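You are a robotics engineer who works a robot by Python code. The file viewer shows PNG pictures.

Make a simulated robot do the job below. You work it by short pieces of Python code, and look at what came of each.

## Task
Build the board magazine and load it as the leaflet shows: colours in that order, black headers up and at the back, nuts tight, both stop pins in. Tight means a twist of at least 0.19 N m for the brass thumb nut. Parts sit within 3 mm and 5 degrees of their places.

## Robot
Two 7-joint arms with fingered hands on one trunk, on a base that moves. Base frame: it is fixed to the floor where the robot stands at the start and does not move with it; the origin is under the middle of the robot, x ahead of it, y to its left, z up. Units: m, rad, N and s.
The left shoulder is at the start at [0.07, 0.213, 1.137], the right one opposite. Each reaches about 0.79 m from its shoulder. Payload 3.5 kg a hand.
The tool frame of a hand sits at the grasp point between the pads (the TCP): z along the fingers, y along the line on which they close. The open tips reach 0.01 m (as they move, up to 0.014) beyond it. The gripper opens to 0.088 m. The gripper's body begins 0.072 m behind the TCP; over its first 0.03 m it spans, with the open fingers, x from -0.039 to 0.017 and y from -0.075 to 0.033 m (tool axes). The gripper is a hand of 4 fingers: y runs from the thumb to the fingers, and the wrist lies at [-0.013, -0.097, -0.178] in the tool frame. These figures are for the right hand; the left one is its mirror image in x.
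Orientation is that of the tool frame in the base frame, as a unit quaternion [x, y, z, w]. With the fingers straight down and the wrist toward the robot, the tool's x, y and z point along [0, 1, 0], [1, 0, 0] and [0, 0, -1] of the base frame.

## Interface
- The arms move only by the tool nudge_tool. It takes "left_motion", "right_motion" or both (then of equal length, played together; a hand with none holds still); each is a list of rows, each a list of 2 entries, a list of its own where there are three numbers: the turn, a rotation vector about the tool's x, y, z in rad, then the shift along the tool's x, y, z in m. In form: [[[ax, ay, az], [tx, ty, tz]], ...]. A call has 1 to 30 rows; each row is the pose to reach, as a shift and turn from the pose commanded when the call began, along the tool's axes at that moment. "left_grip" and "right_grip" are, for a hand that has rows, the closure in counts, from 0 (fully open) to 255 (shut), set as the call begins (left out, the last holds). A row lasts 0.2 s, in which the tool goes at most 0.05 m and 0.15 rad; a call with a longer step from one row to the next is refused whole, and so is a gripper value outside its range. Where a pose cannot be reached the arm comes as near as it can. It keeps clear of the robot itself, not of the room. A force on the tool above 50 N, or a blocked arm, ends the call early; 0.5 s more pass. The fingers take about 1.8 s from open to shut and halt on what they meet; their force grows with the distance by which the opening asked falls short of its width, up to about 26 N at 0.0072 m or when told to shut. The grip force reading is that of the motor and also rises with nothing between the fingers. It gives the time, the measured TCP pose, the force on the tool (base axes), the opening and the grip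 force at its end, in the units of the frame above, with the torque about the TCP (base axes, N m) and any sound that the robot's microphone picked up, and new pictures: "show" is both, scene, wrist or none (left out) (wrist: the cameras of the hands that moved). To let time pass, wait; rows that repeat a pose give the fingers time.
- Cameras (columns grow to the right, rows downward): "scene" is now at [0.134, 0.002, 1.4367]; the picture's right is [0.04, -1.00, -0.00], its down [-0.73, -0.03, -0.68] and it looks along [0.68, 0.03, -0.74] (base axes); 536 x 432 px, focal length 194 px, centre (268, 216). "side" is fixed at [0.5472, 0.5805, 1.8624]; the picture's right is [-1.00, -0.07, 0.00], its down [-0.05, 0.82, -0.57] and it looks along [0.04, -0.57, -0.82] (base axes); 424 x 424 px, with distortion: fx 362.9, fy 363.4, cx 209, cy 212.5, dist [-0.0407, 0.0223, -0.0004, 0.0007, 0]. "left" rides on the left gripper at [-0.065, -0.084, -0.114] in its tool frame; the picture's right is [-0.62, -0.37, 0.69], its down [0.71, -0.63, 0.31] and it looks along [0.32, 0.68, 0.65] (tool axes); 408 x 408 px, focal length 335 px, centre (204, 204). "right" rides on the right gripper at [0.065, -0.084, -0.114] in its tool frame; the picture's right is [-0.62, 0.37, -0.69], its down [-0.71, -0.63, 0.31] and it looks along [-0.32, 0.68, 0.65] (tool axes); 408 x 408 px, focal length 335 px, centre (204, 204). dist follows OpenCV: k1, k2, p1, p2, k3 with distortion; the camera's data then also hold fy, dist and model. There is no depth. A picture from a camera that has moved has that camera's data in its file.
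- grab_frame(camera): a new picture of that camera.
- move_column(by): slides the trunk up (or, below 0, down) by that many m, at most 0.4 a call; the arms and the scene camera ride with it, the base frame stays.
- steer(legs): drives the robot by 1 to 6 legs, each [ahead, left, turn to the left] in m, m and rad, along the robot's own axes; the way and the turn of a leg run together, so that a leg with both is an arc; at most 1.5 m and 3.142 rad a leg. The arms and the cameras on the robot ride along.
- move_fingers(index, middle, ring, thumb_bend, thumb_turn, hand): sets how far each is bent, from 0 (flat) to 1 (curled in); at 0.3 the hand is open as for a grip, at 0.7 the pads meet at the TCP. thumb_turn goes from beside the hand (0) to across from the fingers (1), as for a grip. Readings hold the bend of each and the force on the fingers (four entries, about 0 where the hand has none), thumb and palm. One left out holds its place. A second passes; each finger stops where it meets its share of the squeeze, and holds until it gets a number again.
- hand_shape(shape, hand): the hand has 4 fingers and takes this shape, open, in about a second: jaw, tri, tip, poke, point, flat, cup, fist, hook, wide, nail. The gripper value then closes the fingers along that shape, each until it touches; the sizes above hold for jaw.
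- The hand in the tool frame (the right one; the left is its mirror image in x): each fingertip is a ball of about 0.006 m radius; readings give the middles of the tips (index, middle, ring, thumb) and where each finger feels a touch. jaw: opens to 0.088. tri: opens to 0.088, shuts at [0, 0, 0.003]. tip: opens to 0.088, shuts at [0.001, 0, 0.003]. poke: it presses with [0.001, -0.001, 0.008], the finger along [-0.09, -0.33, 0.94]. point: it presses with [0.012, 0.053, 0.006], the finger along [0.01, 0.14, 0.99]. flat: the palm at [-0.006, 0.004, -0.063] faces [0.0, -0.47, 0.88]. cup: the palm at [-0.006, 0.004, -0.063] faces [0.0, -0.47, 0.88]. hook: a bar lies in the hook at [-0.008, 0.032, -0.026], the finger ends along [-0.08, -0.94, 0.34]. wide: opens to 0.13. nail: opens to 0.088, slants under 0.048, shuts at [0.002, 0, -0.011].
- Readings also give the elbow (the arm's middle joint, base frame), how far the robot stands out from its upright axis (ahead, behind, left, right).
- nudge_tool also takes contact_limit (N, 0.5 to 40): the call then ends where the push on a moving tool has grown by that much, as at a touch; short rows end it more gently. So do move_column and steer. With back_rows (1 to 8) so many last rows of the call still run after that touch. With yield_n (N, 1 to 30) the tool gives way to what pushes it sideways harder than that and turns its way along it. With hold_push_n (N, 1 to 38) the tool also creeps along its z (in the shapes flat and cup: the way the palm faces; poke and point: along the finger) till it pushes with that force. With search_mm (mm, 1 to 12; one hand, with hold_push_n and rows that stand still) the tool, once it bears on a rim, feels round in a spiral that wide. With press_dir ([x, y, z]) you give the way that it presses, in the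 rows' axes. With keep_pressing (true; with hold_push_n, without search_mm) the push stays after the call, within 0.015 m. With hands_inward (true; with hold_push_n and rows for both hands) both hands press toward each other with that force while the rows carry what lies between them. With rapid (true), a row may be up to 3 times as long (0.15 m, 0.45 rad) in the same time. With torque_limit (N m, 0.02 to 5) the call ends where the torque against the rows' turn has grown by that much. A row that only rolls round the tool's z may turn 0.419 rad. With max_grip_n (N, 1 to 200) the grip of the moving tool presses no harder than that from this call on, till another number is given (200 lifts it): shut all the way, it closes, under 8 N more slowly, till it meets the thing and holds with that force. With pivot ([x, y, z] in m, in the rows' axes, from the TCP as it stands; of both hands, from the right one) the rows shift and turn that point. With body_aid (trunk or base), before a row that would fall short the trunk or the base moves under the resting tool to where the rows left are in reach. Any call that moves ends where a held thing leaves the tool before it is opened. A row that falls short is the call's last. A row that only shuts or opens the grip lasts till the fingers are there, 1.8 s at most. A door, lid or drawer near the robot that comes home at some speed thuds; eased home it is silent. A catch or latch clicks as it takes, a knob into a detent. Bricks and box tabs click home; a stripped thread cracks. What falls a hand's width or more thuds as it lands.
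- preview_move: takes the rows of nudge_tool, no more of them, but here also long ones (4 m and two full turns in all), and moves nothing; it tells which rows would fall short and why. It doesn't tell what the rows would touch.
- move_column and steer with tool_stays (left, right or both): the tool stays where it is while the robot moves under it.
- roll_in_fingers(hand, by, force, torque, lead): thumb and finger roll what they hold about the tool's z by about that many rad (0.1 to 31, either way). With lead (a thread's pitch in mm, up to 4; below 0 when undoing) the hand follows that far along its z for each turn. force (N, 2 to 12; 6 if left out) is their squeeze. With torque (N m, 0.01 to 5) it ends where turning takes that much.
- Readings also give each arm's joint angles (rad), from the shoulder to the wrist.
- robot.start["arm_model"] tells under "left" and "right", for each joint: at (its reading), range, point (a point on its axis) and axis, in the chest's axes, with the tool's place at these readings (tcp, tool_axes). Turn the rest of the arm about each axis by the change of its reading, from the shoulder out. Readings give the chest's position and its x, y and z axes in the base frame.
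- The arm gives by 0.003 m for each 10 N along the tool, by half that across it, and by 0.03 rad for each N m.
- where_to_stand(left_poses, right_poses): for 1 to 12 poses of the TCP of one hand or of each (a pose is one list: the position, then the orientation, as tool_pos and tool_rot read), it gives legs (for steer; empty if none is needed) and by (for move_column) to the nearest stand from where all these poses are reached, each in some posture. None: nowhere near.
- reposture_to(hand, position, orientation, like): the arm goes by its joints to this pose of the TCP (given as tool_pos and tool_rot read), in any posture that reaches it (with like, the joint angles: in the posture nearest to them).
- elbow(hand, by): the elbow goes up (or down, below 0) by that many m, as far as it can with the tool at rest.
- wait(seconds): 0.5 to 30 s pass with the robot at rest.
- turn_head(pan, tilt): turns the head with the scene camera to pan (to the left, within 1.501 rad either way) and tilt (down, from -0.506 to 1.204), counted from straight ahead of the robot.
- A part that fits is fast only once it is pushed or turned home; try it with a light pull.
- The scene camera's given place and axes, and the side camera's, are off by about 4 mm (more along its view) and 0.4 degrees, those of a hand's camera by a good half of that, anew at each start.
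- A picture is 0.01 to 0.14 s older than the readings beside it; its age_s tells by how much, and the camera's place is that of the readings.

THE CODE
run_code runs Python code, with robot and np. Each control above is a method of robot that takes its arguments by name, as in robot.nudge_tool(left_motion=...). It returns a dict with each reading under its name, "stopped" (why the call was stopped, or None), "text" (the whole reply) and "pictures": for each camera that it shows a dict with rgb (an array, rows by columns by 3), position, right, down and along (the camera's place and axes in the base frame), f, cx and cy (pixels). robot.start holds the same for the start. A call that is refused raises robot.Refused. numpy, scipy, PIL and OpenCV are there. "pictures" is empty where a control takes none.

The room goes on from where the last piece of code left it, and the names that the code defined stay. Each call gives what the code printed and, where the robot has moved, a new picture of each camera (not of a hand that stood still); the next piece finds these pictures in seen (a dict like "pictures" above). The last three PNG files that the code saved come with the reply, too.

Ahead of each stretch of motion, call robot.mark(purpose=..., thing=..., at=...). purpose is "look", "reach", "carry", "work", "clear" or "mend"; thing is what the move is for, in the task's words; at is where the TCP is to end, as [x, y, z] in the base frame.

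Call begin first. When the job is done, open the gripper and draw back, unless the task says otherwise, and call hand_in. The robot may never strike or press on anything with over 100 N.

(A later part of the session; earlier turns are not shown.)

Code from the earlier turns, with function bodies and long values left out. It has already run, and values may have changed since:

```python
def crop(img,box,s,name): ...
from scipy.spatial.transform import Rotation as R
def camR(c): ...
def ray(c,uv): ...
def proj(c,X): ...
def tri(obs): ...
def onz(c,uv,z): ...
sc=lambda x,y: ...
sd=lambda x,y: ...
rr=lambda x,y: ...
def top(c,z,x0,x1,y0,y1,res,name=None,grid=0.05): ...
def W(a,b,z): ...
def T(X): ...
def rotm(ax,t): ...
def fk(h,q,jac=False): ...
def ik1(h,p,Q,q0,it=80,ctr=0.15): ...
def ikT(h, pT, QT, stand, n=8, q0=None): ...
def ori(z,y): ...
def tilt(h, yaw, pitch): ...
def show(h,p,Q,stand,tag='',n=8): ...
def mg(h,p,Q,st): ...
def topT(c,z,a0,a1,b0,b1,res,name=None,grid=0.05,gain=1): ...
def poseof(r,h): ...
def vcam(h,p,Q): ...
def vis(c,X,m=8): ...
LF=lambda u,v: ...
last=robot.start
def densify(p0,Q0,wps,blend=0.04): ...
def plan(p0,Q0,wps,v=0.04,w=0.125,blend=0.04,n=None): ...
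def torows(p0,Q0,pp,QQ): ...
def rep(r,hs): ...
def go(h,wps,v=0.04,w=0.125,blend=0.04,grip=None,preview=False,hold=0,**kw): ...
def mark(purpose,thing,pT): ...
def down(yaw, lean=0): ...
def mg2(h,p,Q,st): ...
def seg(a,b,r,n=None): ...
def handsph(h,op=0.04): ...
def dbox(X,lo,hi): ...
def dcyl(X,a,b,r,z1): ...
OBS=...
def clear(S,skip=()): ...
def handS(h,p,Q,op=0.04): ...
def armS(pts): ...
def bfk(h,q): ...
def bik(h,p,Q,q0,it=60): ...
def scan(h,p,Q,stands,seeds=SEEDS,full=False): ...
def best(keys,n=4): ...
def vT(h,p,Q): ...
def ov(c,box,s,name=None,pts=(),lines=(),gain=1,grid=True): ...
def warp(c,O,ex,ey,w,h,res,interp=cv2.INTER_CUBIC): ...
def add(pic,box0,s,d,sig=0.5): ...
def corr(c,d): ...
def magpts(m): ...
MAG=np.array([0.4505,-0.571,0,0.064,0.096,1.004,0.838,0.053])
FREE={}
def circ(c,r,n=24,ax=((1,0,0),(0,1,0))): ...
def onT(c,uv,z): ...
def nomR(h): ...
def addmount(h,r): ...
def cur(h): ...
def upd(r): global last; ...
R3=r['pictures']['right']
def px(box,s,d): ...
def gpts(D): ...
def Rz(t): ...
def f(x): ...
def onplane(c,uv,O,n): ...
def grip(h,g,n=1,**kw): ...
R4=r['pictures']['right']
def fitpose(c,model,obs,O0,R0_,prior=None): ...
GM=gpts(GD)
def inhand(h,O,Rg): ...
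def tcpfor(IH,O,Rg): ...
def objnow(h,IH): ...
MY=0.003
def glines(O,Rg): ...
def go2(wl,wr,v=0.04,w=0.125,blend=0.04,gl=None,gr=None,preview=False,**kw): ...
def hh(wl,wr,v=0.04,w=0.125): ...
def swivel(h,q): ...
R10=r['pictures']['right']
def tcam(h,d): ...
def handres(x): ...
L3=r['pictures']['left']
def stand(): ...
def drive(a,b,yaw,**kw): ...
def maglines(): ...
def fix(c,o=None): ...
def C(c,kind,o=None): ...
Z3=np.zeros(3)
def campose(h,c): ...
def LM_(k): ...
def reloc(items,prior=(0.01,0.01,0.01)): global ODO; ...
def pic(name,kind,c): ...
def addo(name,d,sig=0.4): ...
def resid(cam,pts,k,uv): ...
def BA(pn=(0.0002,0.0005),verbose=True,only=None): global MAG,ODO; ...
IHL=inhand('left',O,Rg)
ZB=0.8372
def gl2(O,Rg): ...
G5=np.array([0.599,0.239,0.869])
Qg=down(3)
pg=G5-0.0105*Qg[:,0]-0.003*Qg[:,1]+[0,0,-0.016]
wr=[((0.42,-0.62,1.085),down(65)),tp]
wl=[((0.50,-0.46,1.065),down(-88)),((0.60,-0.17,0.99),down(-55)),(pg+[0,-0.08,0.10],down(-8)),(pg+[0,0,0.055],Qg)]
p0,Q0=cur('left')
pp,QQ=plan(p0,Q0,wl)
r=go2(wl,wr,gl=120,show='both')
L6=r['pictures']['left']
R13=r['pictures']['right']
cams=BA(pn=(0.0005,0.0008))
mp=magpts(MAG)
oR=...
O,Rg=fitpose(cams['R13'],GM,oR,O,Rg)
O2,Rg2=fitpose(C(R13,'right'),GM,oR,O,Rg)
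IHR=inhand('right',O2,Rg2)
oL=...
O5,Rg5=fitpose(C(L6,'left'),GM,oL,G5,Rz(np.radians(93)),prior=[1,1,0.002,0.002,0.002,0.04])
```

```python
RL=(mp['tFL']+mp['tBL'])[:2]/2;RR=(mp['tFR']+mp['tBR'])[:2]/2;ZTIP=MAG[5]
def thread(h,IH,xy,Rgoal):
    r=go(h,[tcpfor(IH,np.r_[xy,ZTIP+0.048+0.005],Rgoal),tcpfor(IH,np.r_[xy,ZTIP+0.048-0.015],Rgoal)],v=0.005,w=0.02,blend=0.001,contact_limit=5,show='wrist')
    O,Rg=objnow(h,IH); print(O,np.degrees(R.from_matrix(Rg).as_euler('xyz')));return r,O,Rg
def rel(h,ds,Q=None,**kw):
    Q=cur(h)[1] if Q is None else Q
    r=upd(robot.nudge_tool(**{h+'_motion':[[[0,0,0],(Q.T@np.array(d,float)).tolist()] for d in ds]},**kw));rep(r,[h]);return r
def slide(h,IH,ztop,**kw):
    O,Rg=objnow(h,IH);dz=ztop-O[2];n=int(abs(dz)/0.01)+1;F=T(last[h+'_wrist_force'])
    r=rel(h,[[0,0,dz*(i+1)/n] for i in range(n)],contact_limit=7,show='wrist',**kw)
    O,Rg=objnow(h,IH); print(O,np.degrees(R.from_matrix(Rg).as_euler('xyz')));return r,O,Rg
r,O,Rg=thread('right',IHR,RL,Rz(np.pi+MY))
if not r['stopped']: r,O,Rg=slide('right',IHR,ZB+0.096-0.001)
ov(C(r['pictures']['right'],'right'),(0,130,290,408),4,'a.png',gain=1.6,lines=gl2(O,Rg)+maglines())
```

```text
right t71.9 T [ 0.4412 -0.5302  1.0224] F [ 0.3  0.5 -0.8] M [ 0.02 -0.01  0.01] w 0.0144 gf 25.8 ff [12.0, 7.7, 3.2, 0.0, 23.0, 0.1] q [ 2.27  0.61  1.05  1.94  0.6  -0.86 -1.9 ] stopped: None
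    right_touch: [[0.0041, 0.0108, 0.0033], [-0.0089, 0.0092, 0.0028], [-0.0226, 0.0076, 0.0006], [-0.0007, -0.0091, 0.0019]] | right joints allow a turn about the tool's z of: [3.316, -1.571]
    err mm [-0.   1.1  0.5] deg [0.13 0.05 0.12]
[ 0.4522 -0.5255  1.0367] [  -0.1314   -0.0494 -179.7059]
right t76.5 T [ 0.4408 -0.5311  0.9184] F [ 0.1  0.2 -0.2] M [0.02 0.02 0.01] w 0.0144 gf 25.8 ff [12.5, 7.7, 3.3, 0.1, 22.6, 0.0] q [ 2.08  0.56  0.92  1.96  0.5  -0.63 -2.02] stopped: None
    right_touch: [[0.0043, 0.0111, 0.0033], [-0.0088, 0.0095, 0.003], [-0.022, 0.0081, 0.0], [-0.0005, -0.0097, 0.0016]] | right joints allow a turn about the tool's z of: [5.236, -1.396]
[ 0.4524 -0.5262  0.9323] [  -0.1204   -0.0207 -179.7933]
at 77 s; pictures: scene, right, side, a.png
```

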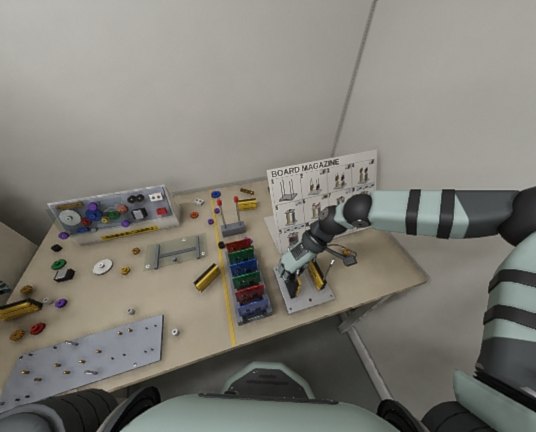

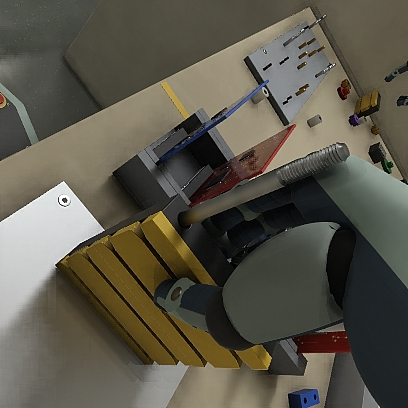

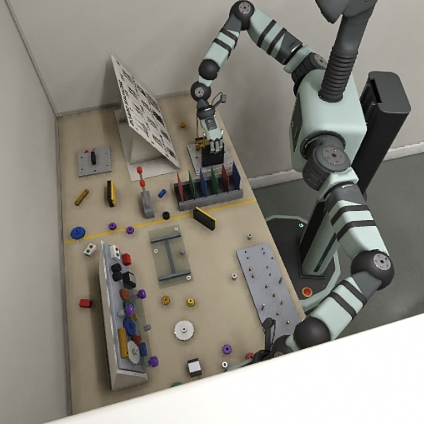

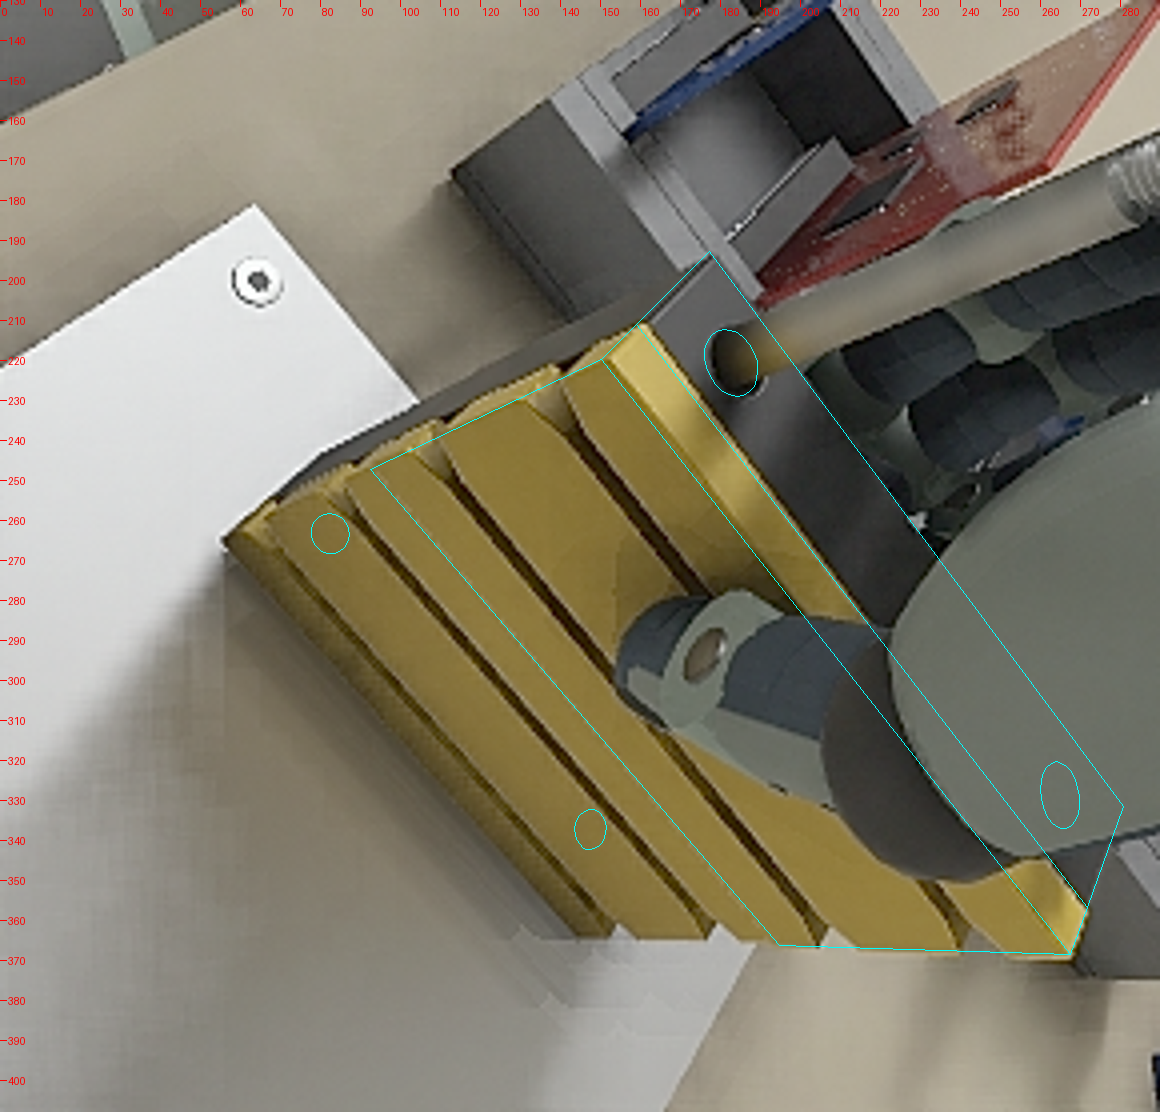

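```python
Qg=down(4.25); pg=np.r_[O5[:2],0.8525]-0.0105*Qg[:,0]-0.003*Qg[:,1]
pr,Qr=cur('right');p0,Q0=cur('left')
pp,QQ=plan(p0,Q0,[(pg+[0,0,0.025],Qg),(pg,Qg)],v=0.02,blend=0.01,n=6)
mark('reach','guide block',pg)
r=upd(robot.nudge_tool(left_motion=torows(p0,Q0,pp,QQ),right_motion=[[[0,0,0],[0,0,0]]]*6,right_grip=150,show='wrist'));rep(r,['left','right']);print(cur('left')[0]-pg)
up=[0.01,0.03,0.05,0.07,0.09,0.105,0.115,0.12]
r=upd(robot.nudge_tool(left_motion=[[[0,0,0],[0,0,0]]]*8,left_grip=255,right_motion=[[[0,0,0],(Qr.T@np.array([0,0,z])).tolist()] for z in up],show='wrist'));rep(r,['left','right'])
G2=np.array([0.5467,-0.2842,0.869])
for ln in (10,20,30):
    Qg=down(38,ln);pg=G2-0.003*Qg[:,1]+0.004*down(38)[:,0]+[0,0,-0.016]
    print(ln);go('right',[((0.47,-0.47,1.05),down(80,ln/2)),(pg+[0,-0.03,0.13],Qg),(pg+[0,0,0.05],Qg),(pg,Qg)],preview=True);print(clear(handS('right',pg,Qg,0.045),('table',)))
```

```text
left t78.1 T [0.6008 0.2276 0.8523] F [-0.1  0.3  0.3] M [-0.01 -0.03  0.  ] w 0.0454 gf 0.2 ff [0.0, 0.0, 0.0, 0.0, 0.0, 0.1] q [ 1.78  1.92  1.3   1.26  0.84 -0.12 -1.8 ] stopped: None
right t78.1 T [ 0.4407 -0.5312  0.9179] F [-0.3 -0.4  0.6] M [ 0.03 -0.02  0.01] w 0.0373 gf 0.1 ff [0.1, 0.1, 0.0, 0.0, 0.1, 0.0] q [ 2.08  0.56  0.92  1.96  0.5  -0.63 -2.02] stopped: None
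    left joints allow a turn about the tool's z of: [0.524, -1.571] | right joints allow a turn about the tool's z of: [5.236, -1.396]
[ 0.0003 -0.0002  0.001 ]
left t80.2 T [0.6007 0.2276 0.8521] F [-0.8 -0.6  0.3] M [-0.02  0.01  0.01] w 0.0104 gf 25.9 ff [14.5, 6.9, 2.3, 0.0, 23.8, 0.0] q [ 1.78  1.92  1.3   1.26  0.85 -0.12 -1.8 ] stopped: None
right t80.2 T [ 0.4426 -0.5312  1.0384] F [-0.2 -0.3  0.5] M [0.03 0.02 0.03] w 0.0374 gf 0.1 ff [0.0, 0.0, 0.0, 0.1, 0.0, 0.0] q [ 2.31  0.61  1.06  1.92  0.61 -0.9  -1.88] stopped: None
    left_touch: [[-0.0045, 0.0093, 0.0024], [0.009, 0.0057, 0.0026], [0.0224, 0.0044, 0.0002], [-0.0022, -0.0123, 0.0019]] | left joints allow a turn about the tool's z of: [0.524, -1.571] | right joints allow a turn about the tool's z of: [3.316, -1.571]
10
13 rows; every row is in reach
right fingertips at the last pose, as now bent (base frame): [[0.614, -0.072, 0.852], [0.626, -0.079, 0.85], [0.638, -0.087, 0.85], [0.591, -0.116, 0.852]]
(np.float64(0.001), 'rack')
20
14 rows; every row is in reach
right fingertips at the last pose, as now bent (base frame): [[0.614, -0.072, 0.853], [0.625, -0.079, 0.849], [0.637, -0.087, 0.847], [0.591, -0.115, 0.852]]
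(np.float64(-0.011), 'rack')
30
14 rows; every row is in reach
right fingertips at the last pose, as now bent (base frame): [[0.614, -0.072, 0.854], [0.624, -0.078, 0.847], [0.635, -0.086, 0.843], [0.591, -0.115, 0.853]]
(np.float64(-0.02), 'rack')
at 80 s; pictures: scene, right, left, side
```

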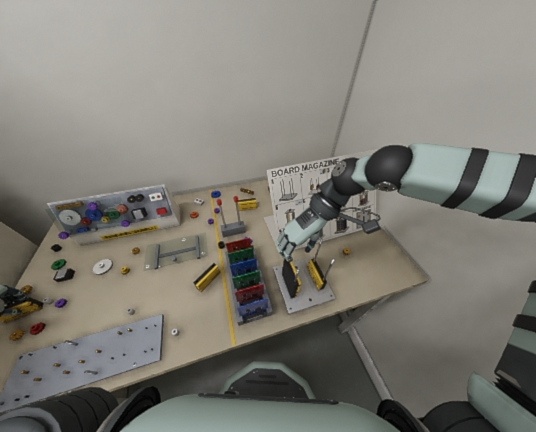

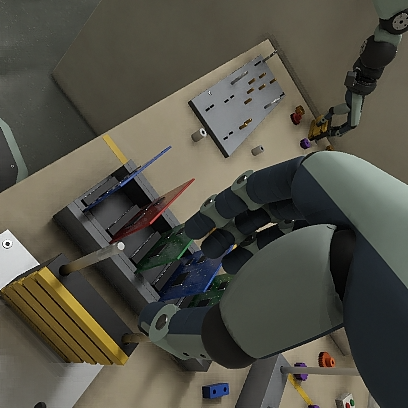

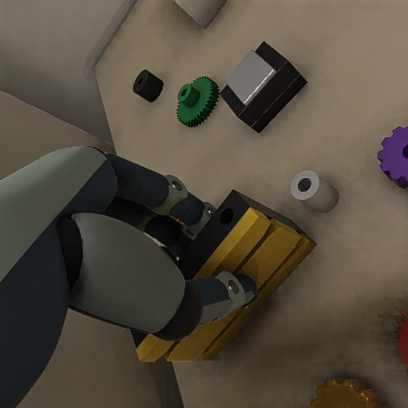

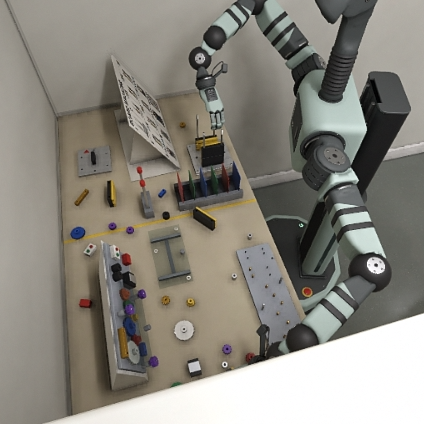

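```python
c3=C(R3,'right',Z3);c4=C(R4,'right',Z3);c10=C(R10,'right',Z3)
print('wall corner',T(tri([(c3,(209.7,78.4)),(c4,(247.5,30.5)),(c10,(148.7,118))])[0]))
OBS['rack']=lambda X:np.minimum(dbox(X,(0.385,-0.442,0.8),(0.602,-0.363,0.928)),dbox(X,(0.375,-0.455,0.8),(0.62,-0.348,0.875)))
for ln in (0,8):
    Qg=down(37,ln);pg=G2-0.003*Qg[:,1]+0.0105*down(37)[:,0]+[0,0,-0.016]
    print(ln);go('right',[((0.47,-0.47,1.05),down(80,ln/2)),(pg+[0,-0.03,0.13],Qg),(pg+[0,0,0.05],Qg),(pg,Qg)],preview=True);print(clear(handS('right',pg,Qg,0.045),('table',)))
```

```text
wall corner [ 0.6173 -0.3557  0.8543]
0
14 rows; every row is in reach
right fingertips at the last pose, as now bent (base frame): [[0.609, -0.068, 0.851], [0.621, -0.076, 0.851], [0.633, -0.084, 0.854], [0.586, -0.112, 0.852]]
(np.float64(0.026), 'rack')
8
14 rows; every row is in reach
right fingertips at the last pose, as now bent (base frame): [[0.609, -0.068, 0.852], [0.621, -0.076, 0.85], [0.632, -0.084, 0.851], [0.586, -0.112, 0.852]]
(np.float64(0.015), 'rack')
at 80 s; pictures: scene, side
```

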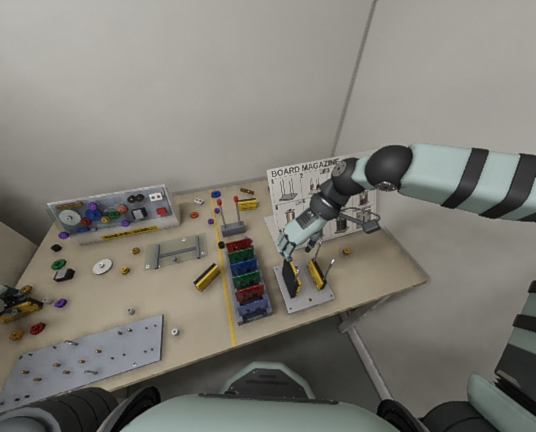

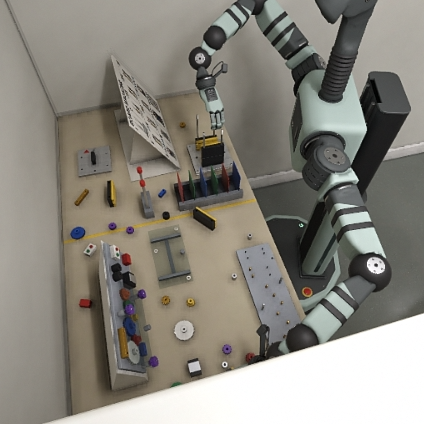

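```python
Qg=down(37);pg=G2-0.003*Qg[:,1]+0.0105*Qg[:,0]+[0,0,-0.016]
mark('reach','guide block',pg)
r=go('right',[((0.47,-0.47,1.05),down(80)),(pg+[0,-0.02,0.14],Qg),(pg+[0,0,0.06],Qg),(pg,Qg)],v=0.035,grip=120,show='wrist')
print(T(r['right_elbow']))
ov(C(r['pictures']['right'],'right'),(0,130,290,408),3,'a.png',gain=1.6,lines=gl2(G2,Rz(np.radians(126.65))))
if not r['stopped'] and np.linalg.norm(cur('right')[0]-pg)<0.004: r=grip('right',255,n=1,show='wrist')
```

```text
right t83.5 T [ 0.5381 -0.2797  0.8536] F [ 0.9 -0.4  1.1] M [ 0.02 -0.05 -0.01] w 0.0452 gf 0.1 ff [0.1, 0.1, 0.0, 0.1, 0.1, 0.0] q [ 1.88 -0.28  1.08  1.62  0.6   0.26 -0.64] stopped: None
    left_touch: [[-0.007, 0.0093, 0.0031], [0.0081, 0.0072, 0.0035], [0.0229, 0.0062, 0.0002], [-0.0013, -0.0111, 0.0015]] | right joints allow a turn about the tool's z of: [0.524, -1.396]
    err mm [ 0.7 -1.6 -1. ] deg [-0.27 -0.28  0.04]
[ 0.3884 -0.5606  1.2095]
right t85.6 T [ 0.5378 -0.2798  0.8537] F [-0.4  0.4  0.6] M [-0.03  0.04 -0.04] w 0.0134 gf 25.7 ff [15.7, 6.9, 2.9, 0.0, 25.7, 0.0] q [ 1.89 -0.28  1.08  1.62  0.6   0.26 -0.64] stopped: None
    left_mean force: [-0.06, 0.04, -0.04] | left_touch: [[-0.0068, 0.0078, 0.0034], [0.0086, 0.0075, 0.0039], [0.0228, 0.0054, 0.0], [0.0, -0.0138, 0.0026]] | right_mean force: [0.38, 0.22, 0.09] | right_touch: [[0.0072, 0.0104, 0.003], [-0.0077, 0.0081, 0.0026], [-0.0219, 0.0057, -0.0007], [0.0031, -0.0092, 0.0017]] | right joints allow a turn about the tool's z of: [0.524, -1.396]
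    tips [[0.0072, 0.0133, 0.0028], [-0.0091, 0.0122, 0.0033], [-0.0233, 0.0111, 0.0003], [0.0031, -0.0137, 0.0021]]
at 86 s; pictures: scene, right, side, a.png
```

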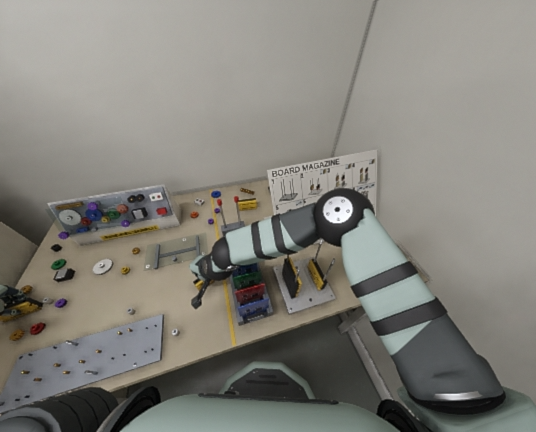

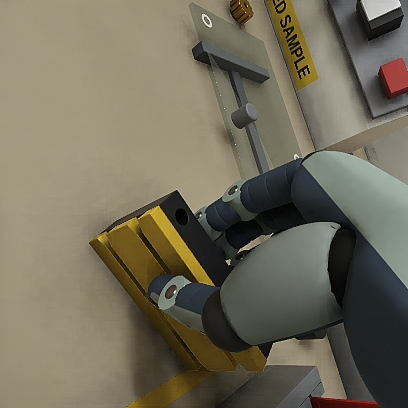

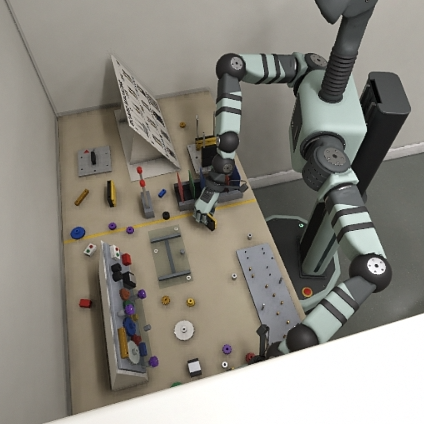

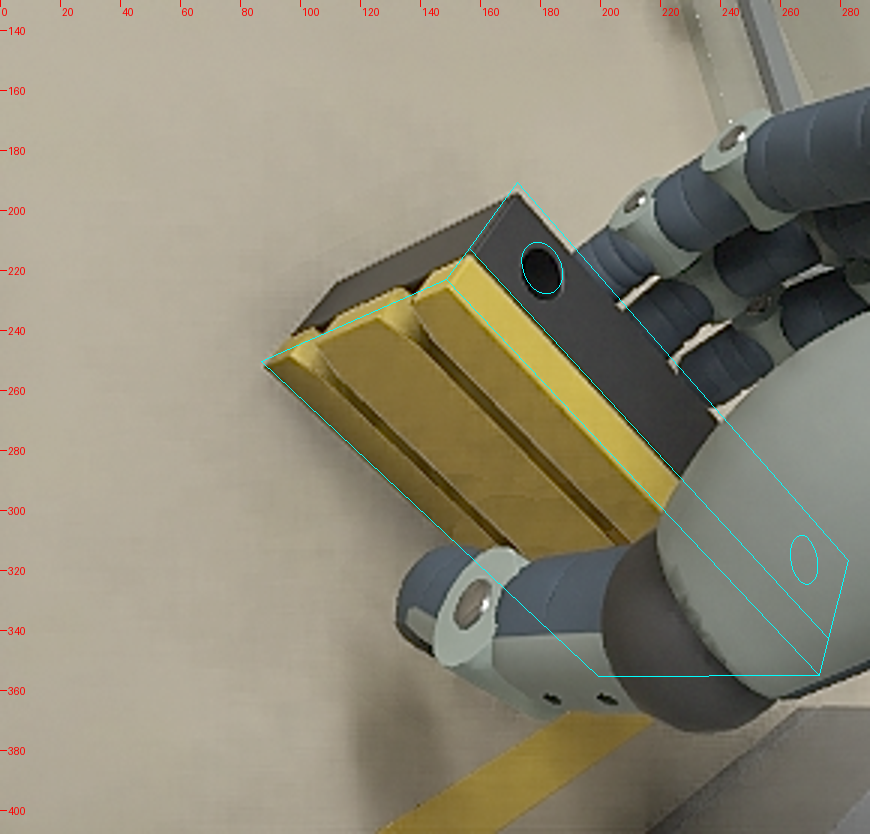

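```python
pr,Qr=cur('right');pl,Ql=cur('left')
IHL=(np.array([0.0105,0.001,-0.016]),IHL[1])
tp=tcpfor(IHL,np.r_[RR,ZTIP+0.048+0.016],Rz(MY))
wl=[(pl+[0,-0.01,0.07],None),((0.60,0.10,0.98),down(-12)),((0.60,-0.17,1.0),down(-55)),((0.50,-0.45,1.075),down(-88)),tp]
wr=[(pr+[0,0,0.11],None),((0.49,-0.42,1.08),down(45)),((0.41,-0.77,1.085),down(45))]
print(hh(wl,wr));go2(wl,wr,preview=True)
```

```text
[0.383 0.381 0.364 0.338 0.319 0.306 0.296 0.285 0.274 0.26  0.245 0.233 0.22  0.205 0.189 0.174 0.159 0.144 0.131 0.118 0.105 0.094 0.084 0.074
 0.067 0.064]
26 rows; every row is in reach
left fingertips at the last pose, as now bent (base frame): [[0.616, -0.459, 1.046], [0.629, -0.455, 1.045], [0.644, -0.451, 1.05], [0.615, -0.432, 1.047]]
right fingertips at the last pose, as now bent (base frame): [[0.636, -0.583, 1.083], [0.649, -0.591, 1.083], [0.661, -0.599, 1.086], [0.627, -0.609, 1.084]]
at 86 s; pictures: scene, side
```

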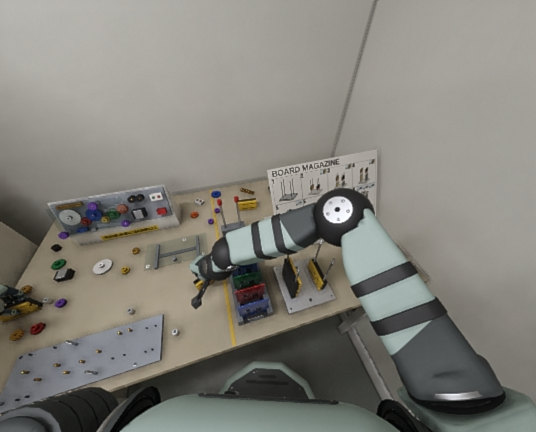

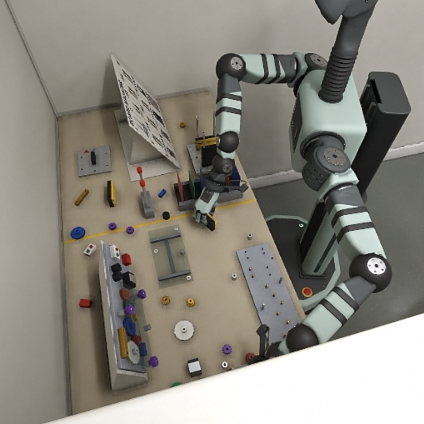

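```python
mark('carry','guide block',(0.443,-0.62,0.917))
r=go2(wl,wr,show='both')
L7=r['pictures']['left'];R14=r['pictures']['right'];O,Rg=objnow('left',IHL)
ov(C(L7,'left'),(118,130,408,408),4.6,'a.png',gain=1.6,lines=maglines(),pts=[FREE[k] for k in ('HB','HF','sBL','sBR','sFL','sFR')])
ov(R14,(40,150,300,408),5,'b.png',gain=1.6)
```

```text
left t92.0 T [ 0.4428 -0.6228  1.0498] F [-0.5 -0.9 -0.4] M [-0.01  0.03  0.  ] w 0.0102 gf 25.9 ff [14.7, 6.9, 3.3, 0.0, 24.9, 0.0] q [ 1.94  0.11  1.67  1.66  1.03 -0.14 -1.15] stopped: None
right t92.0 T [ 0.4089 -0.7717  1.0867] F [-0.1 -0.2 -0.8] M [-0.01 -0.01 -0.03] w 0.0121 gf 25.5 ff [13.0, 7.7, 4.2, 0.1, 24.8, 0.0] q [ 2.59  1.2   1.    1.8   1.23 -0.72 -1.87] stopped: None
    left_touch: [[-0.0068, 0.0081, 0.0027], [0.008, 0.0078, 0.0031], [0.0222, 0.0065, 0.0006], [-0.0017, -0.0114, 0.0025]] | right_touch: [[0.0064, 0.0083, 0.0028], [-0.0087, 0.0077, 0.0026], [-0.0227, 0.0074, 0.0001], [-0.0005, -0.0116, 0.0019]] | left joints allow a turn about the tool's z of: [1.222, -1.222] | right joints allow a turn about the tool's z of: [3.665, -2.618]
     left err mm [-0.2 -1.8 -2.3] deg [-0.1  -0.27  0.31] elbow [ 0.4952 -0.2553  1.2493]
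     right err mm [0.7 0.1 0.4] deg [ 0.29 -0.19 -0.48] elbow [ 0.0922 -0.8527  1.2412]
at 92 s; pictures: scene, right, left, side, a.png, b.png
```

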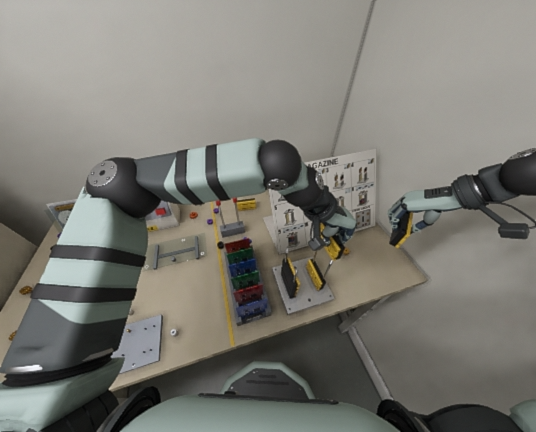

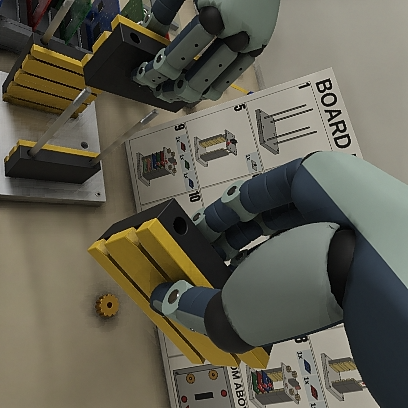

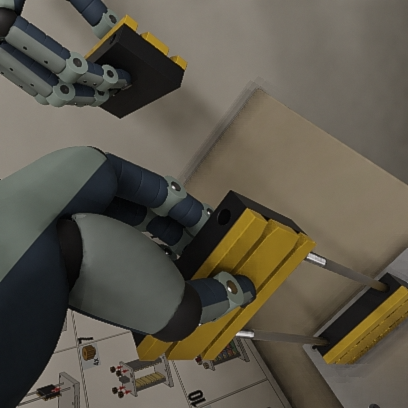

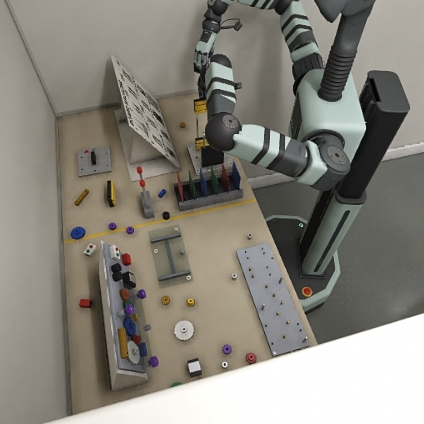

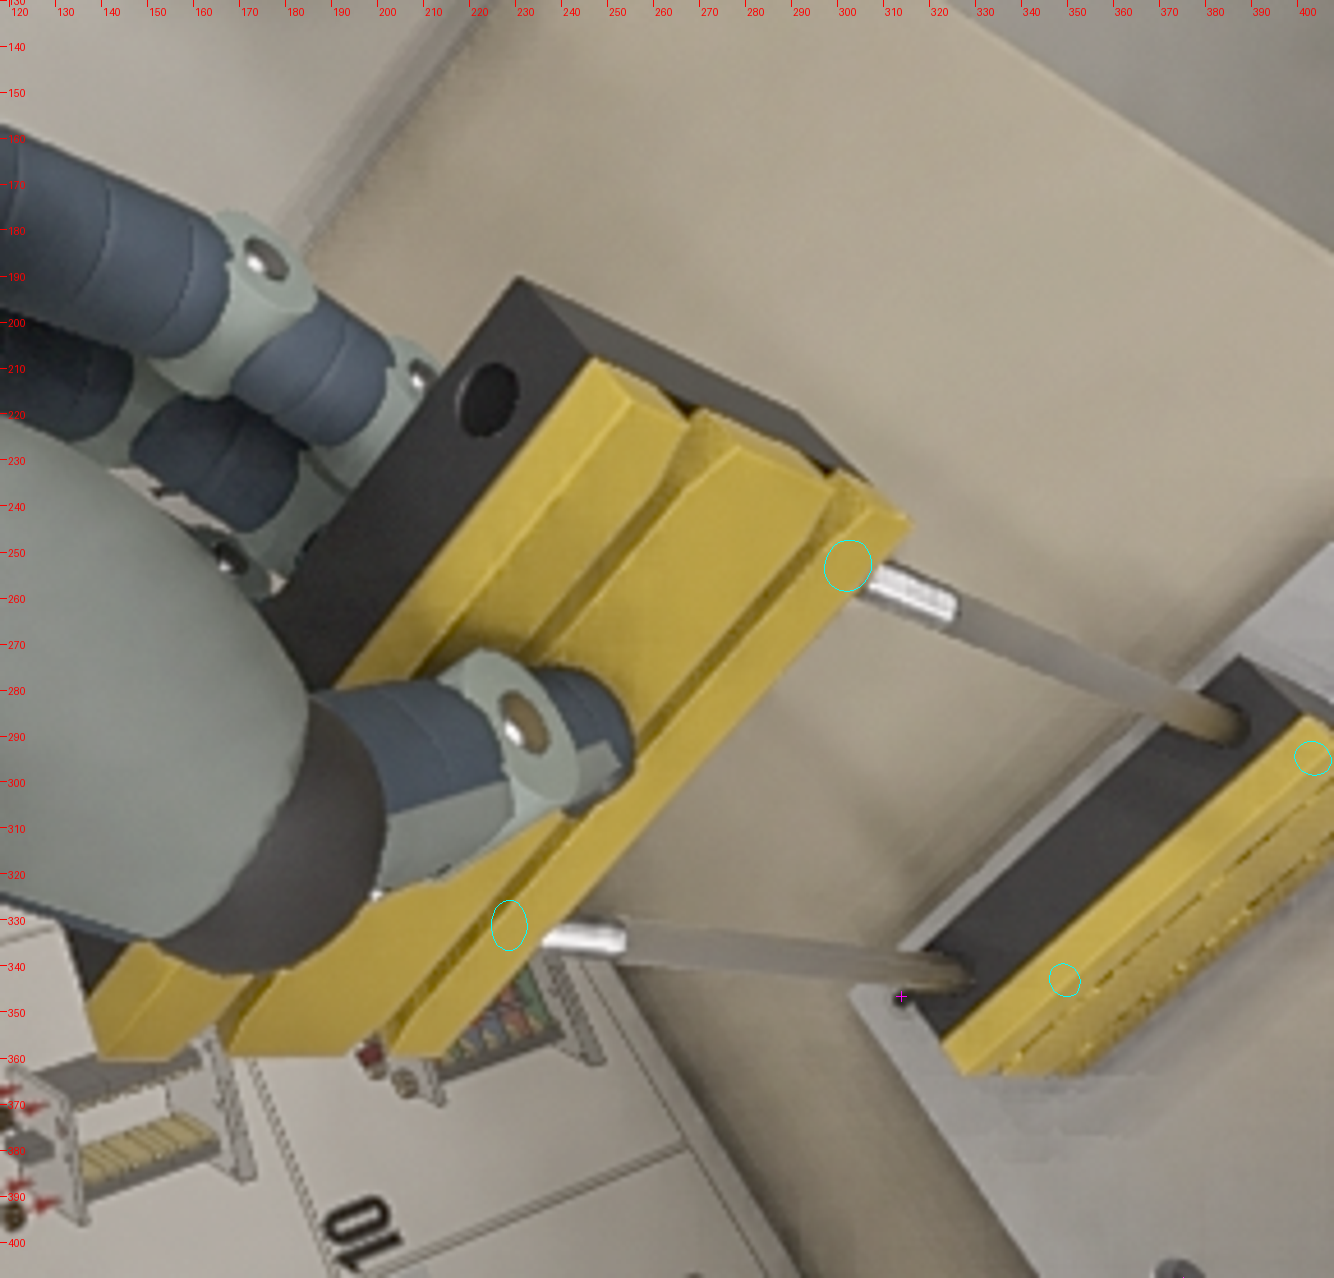

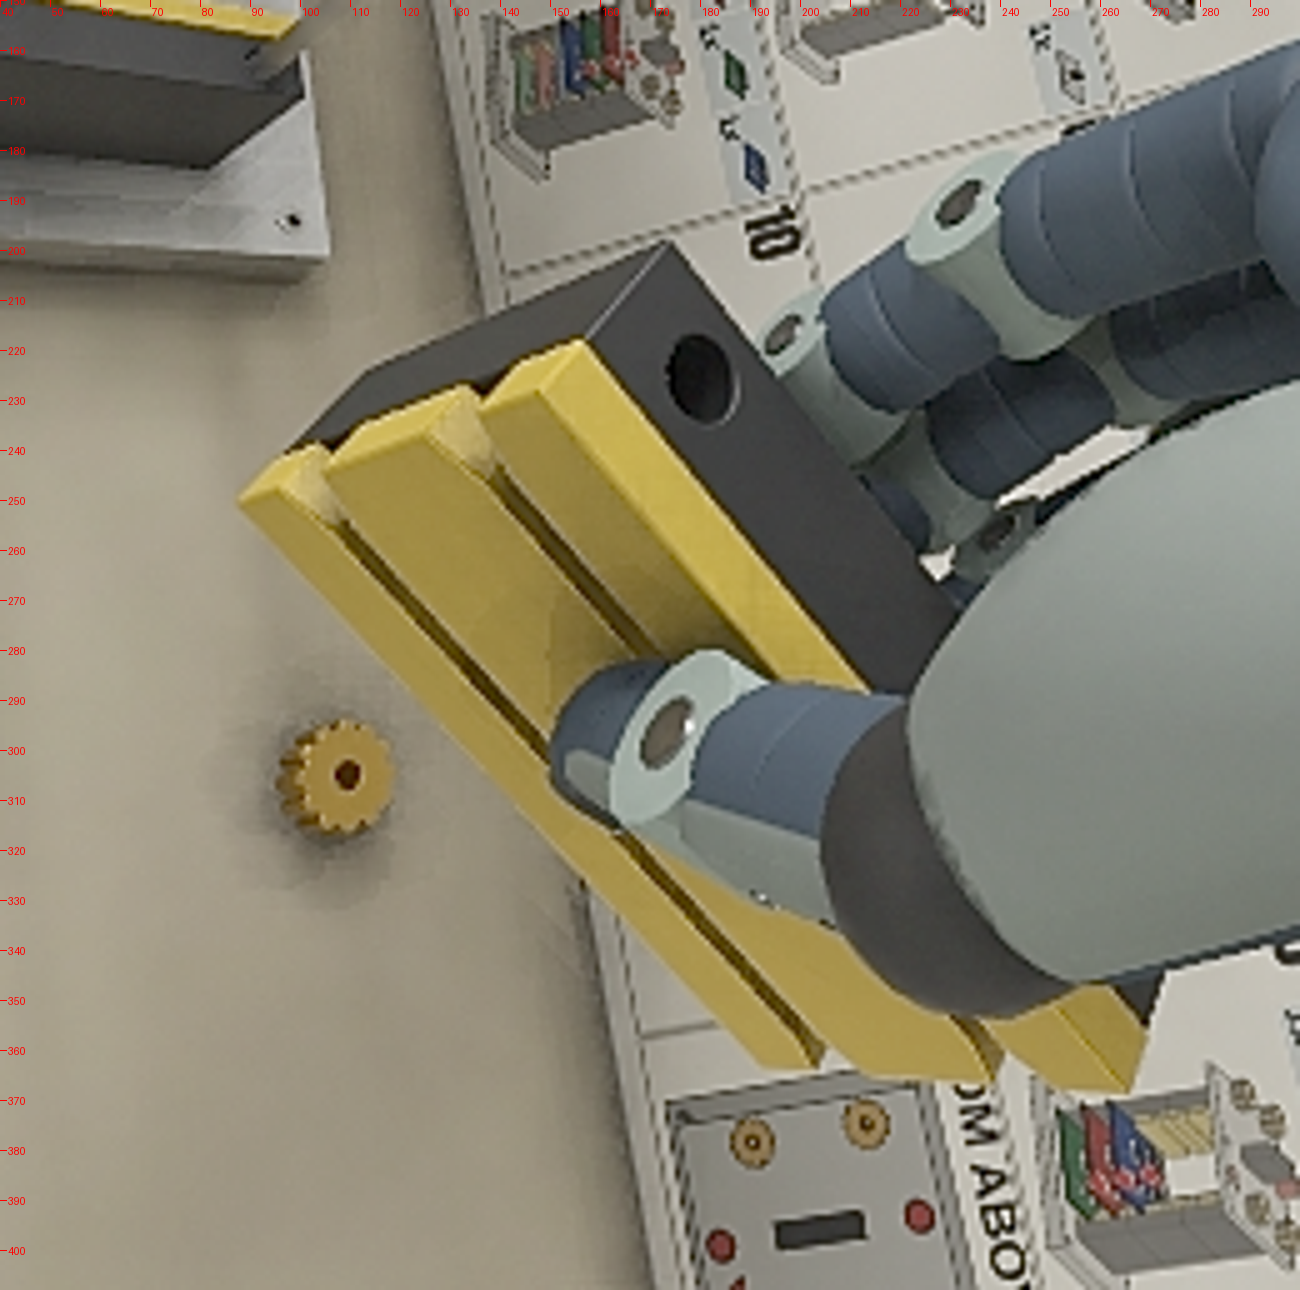

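```python
oL=px((118,130),4.6,dict(hm=(487,399),otm=(520,276),jtm=(595,356),ytm=(629,400),obm=(799,412),ybm=(913,521),ybp=(437,1058),ytp=(101,1058)))
O,Rg=fitpose(C(L7,'left'),GM,oL,O,Rg);IHL=inhand('left',O,Rg);print(O,np.degrees(R.from_matrix(Rg).as_euler('xyz')),IHL[0])
r,O,Rg=thread('left',IHL,RR,Rz(MY))
if not r['stopped']: r,O,Rg=slide('left',IHL,ZB+0.096-0.001)
ov(C(r['pictures']['left'],'left'),(118,130,408,408),4,'a.png',gain=1.6,lines=gl2(O,Rg)+maglines())
```

```text
res [ 0.2  0.  -0.7 -1.  -0.1  0.4  0.6 -0.2 -0.6 -0.1  0.2  1.2  0.5 -0.3  0.1 -0. ] sd [0.1 0.2 0.3 3.5 2.4 2.8]
[ 0.4519 -0.6235  1.0645] [-0.5913  0.3103  1.8245] [ 0.0101  0.0004 -0.0155]
left t94.1 T [ 0.4412 -0.6213  1.0217] F [-0.9 -0.2 -0.4] M [-0.01  0.04  0.01] w 0.0099 gf 26.5 ff [15.7, 7.2, 3.1, 0.1, 25.9, 0.0] q [ 1.89  0.11  1.64  1.68  1.   -0.11 -1.2 ] stopped: None
    left_touch: [[-0.0069, 0.0079, 0.0029], [0.0099, 0.0072, 0.0043], [0.0215, 0.0048, -0.0007], [-0.0011, -0.0119, 0.0018]] | right_touch: [[0.006, 0.0095, 0.0031], [-0.0098, 0.0077, 0.0028], [-0.0215, 0.0075, 0.0005], [-0.0002, -0.012, 0.0024]] | left joints allow a turn about the tool's z of: [1.222, -1.222]
    err mm [-0.5  0.3  0.9] deg [ 0.05 -0.07 -0.14]
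[ 0.4519 -0.6221  1.0372] [ 0.0495 -0.0668  0.0302]
left t98.8 T [ 0.441  -0.6219  0.9151] F [ 0.7 -0.4  1.2] M [0.01 0.03 0.02] w 0.0094 gf 25.9 ff [14.0, 7.8, 3.7, 0.0, 25.5, 0.1] q [ 1.69  0.12  1.48  1.72  0.85  0.09 -1.3 ] stopped: None
    left_touch: [[-0.005, 0.0072, 0.0033], [0.0088, 0.007, 0.0039], [0.0221, 0.0062, 0.0], [0.0003, -0.0119, 0.0019]] | right_touch: [[0.0057, 0.0085, 0.0027], [-0.0074, 0.0074, 0.0014], [-0.0223, 0.006, -0.0005], [0.0017, -0.0121, 0.0023]] | left joints allow a turn about the tool's z of: [1.396, -1.222]
[ 0.4523 -0.6215  0.9325] [-0.1063 -0.0331 -0.0977]
at 99 s; pictures: scene, left, side, a.png
```

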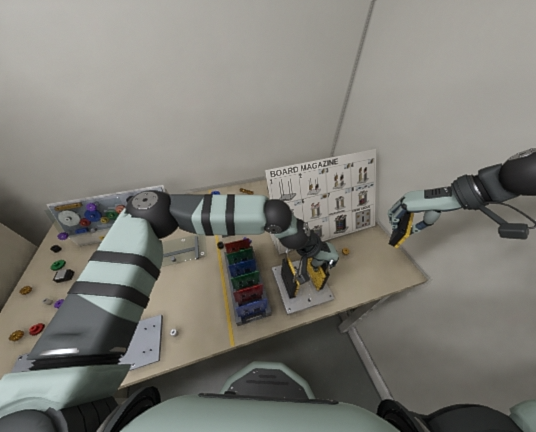

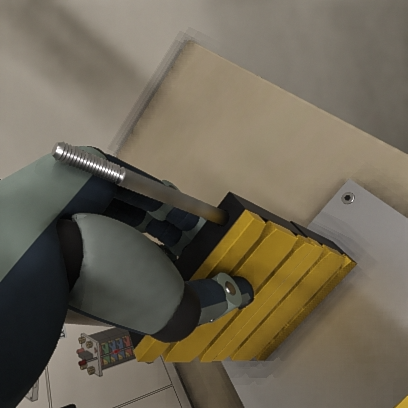

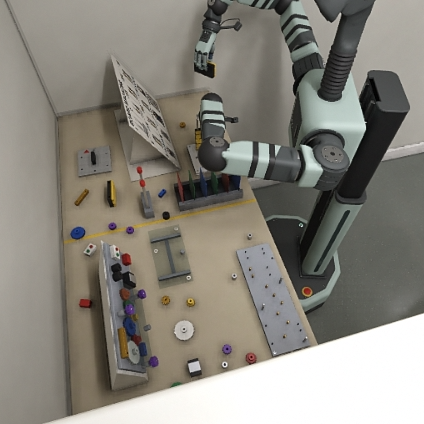

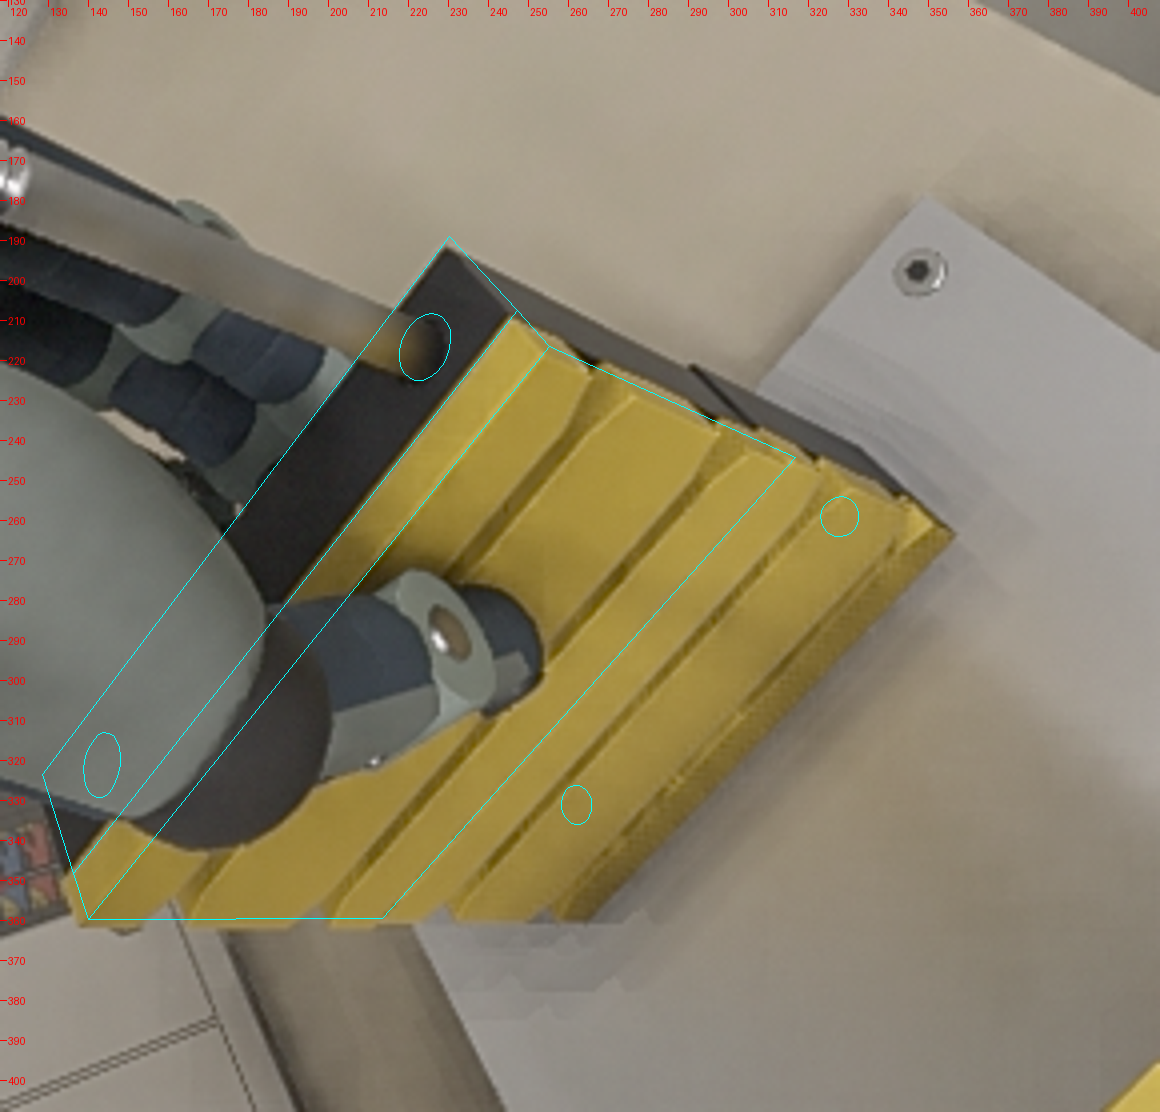

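```python
p,Q=cur('left')
mark('clear','guide block',p+[0,0,0.12])
r=grip('left',150)
r=rel('left',[[0,0,z] for z in (0.015,0.045,0.08,0.105,0.12)],Q,show='both')
D6=robot.grab_frame(camera='side')['pictures']['side']
topT(C(D6,'side'),0.869,0.70,0.98,-0.76,-0.32,0.0004,'a.png',0.02,1.6)
ov(L3,(120,15,220,150),9,'b.png',gain=1.5)
```

```text
left t100.2 T [ 0.4415 -0.6208  0.9161] F [-0.3  0.3 -0.4] M [-0.02 -0.    0.  ] w 0.0365 gf 0.0 ff [0.1, 0.0, 0.0, 0.0, 0.1, 0.0] q [ 1.69  0.12  1.48  1.72  0.85  0.09 -1.3 ] stopped: None
    left_mean force: [0.18, -0.27, 0.61] | right_mean force: [-0.03, -0.1, -0.8] | right_touch: [[0.0062, 0.0087, 0.0026], [-0.0083, 0.0066, 0.0033], [-0.0217, 0.0061, -0.0008], [0.0015, -0.0115, 0.002]] | left joints allow a turn about the tool's z of: [1.396, -1.222]
    tips [[-0.0046, 0.0238, 0.0034], [0.0095, 0.0243, 0.0034], [0.0234, 0.0233, -0.0002], [-0.0004, -0.0255, 0.0013]]
left t101.6 T [ 0.4419 -0.6219  1.0359] F [-0.1 -0.3 -0.2] M [ 0.02 -0.01  0.  ] w 0.037 gf 0.0 ff [0.0, 0.0, 0.1, 0.0, 0.0, 0.0] q [ 1.92  0.11  1.66  1.66  1.02 -0.14 -1.19] stopped: None
    right_touch: [[0.0059, 0.0091, 0.0026], [-0.0082, 0.0081, 0.0023], [-0.0224, 0.006, 0.0], [0.0014, -0.0117, 0.0018]] | left joints allow a turn about the tool's z of: [1.222, -1.222]
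at 102 s; pictures: scene, left, side, a.png, b.png
```

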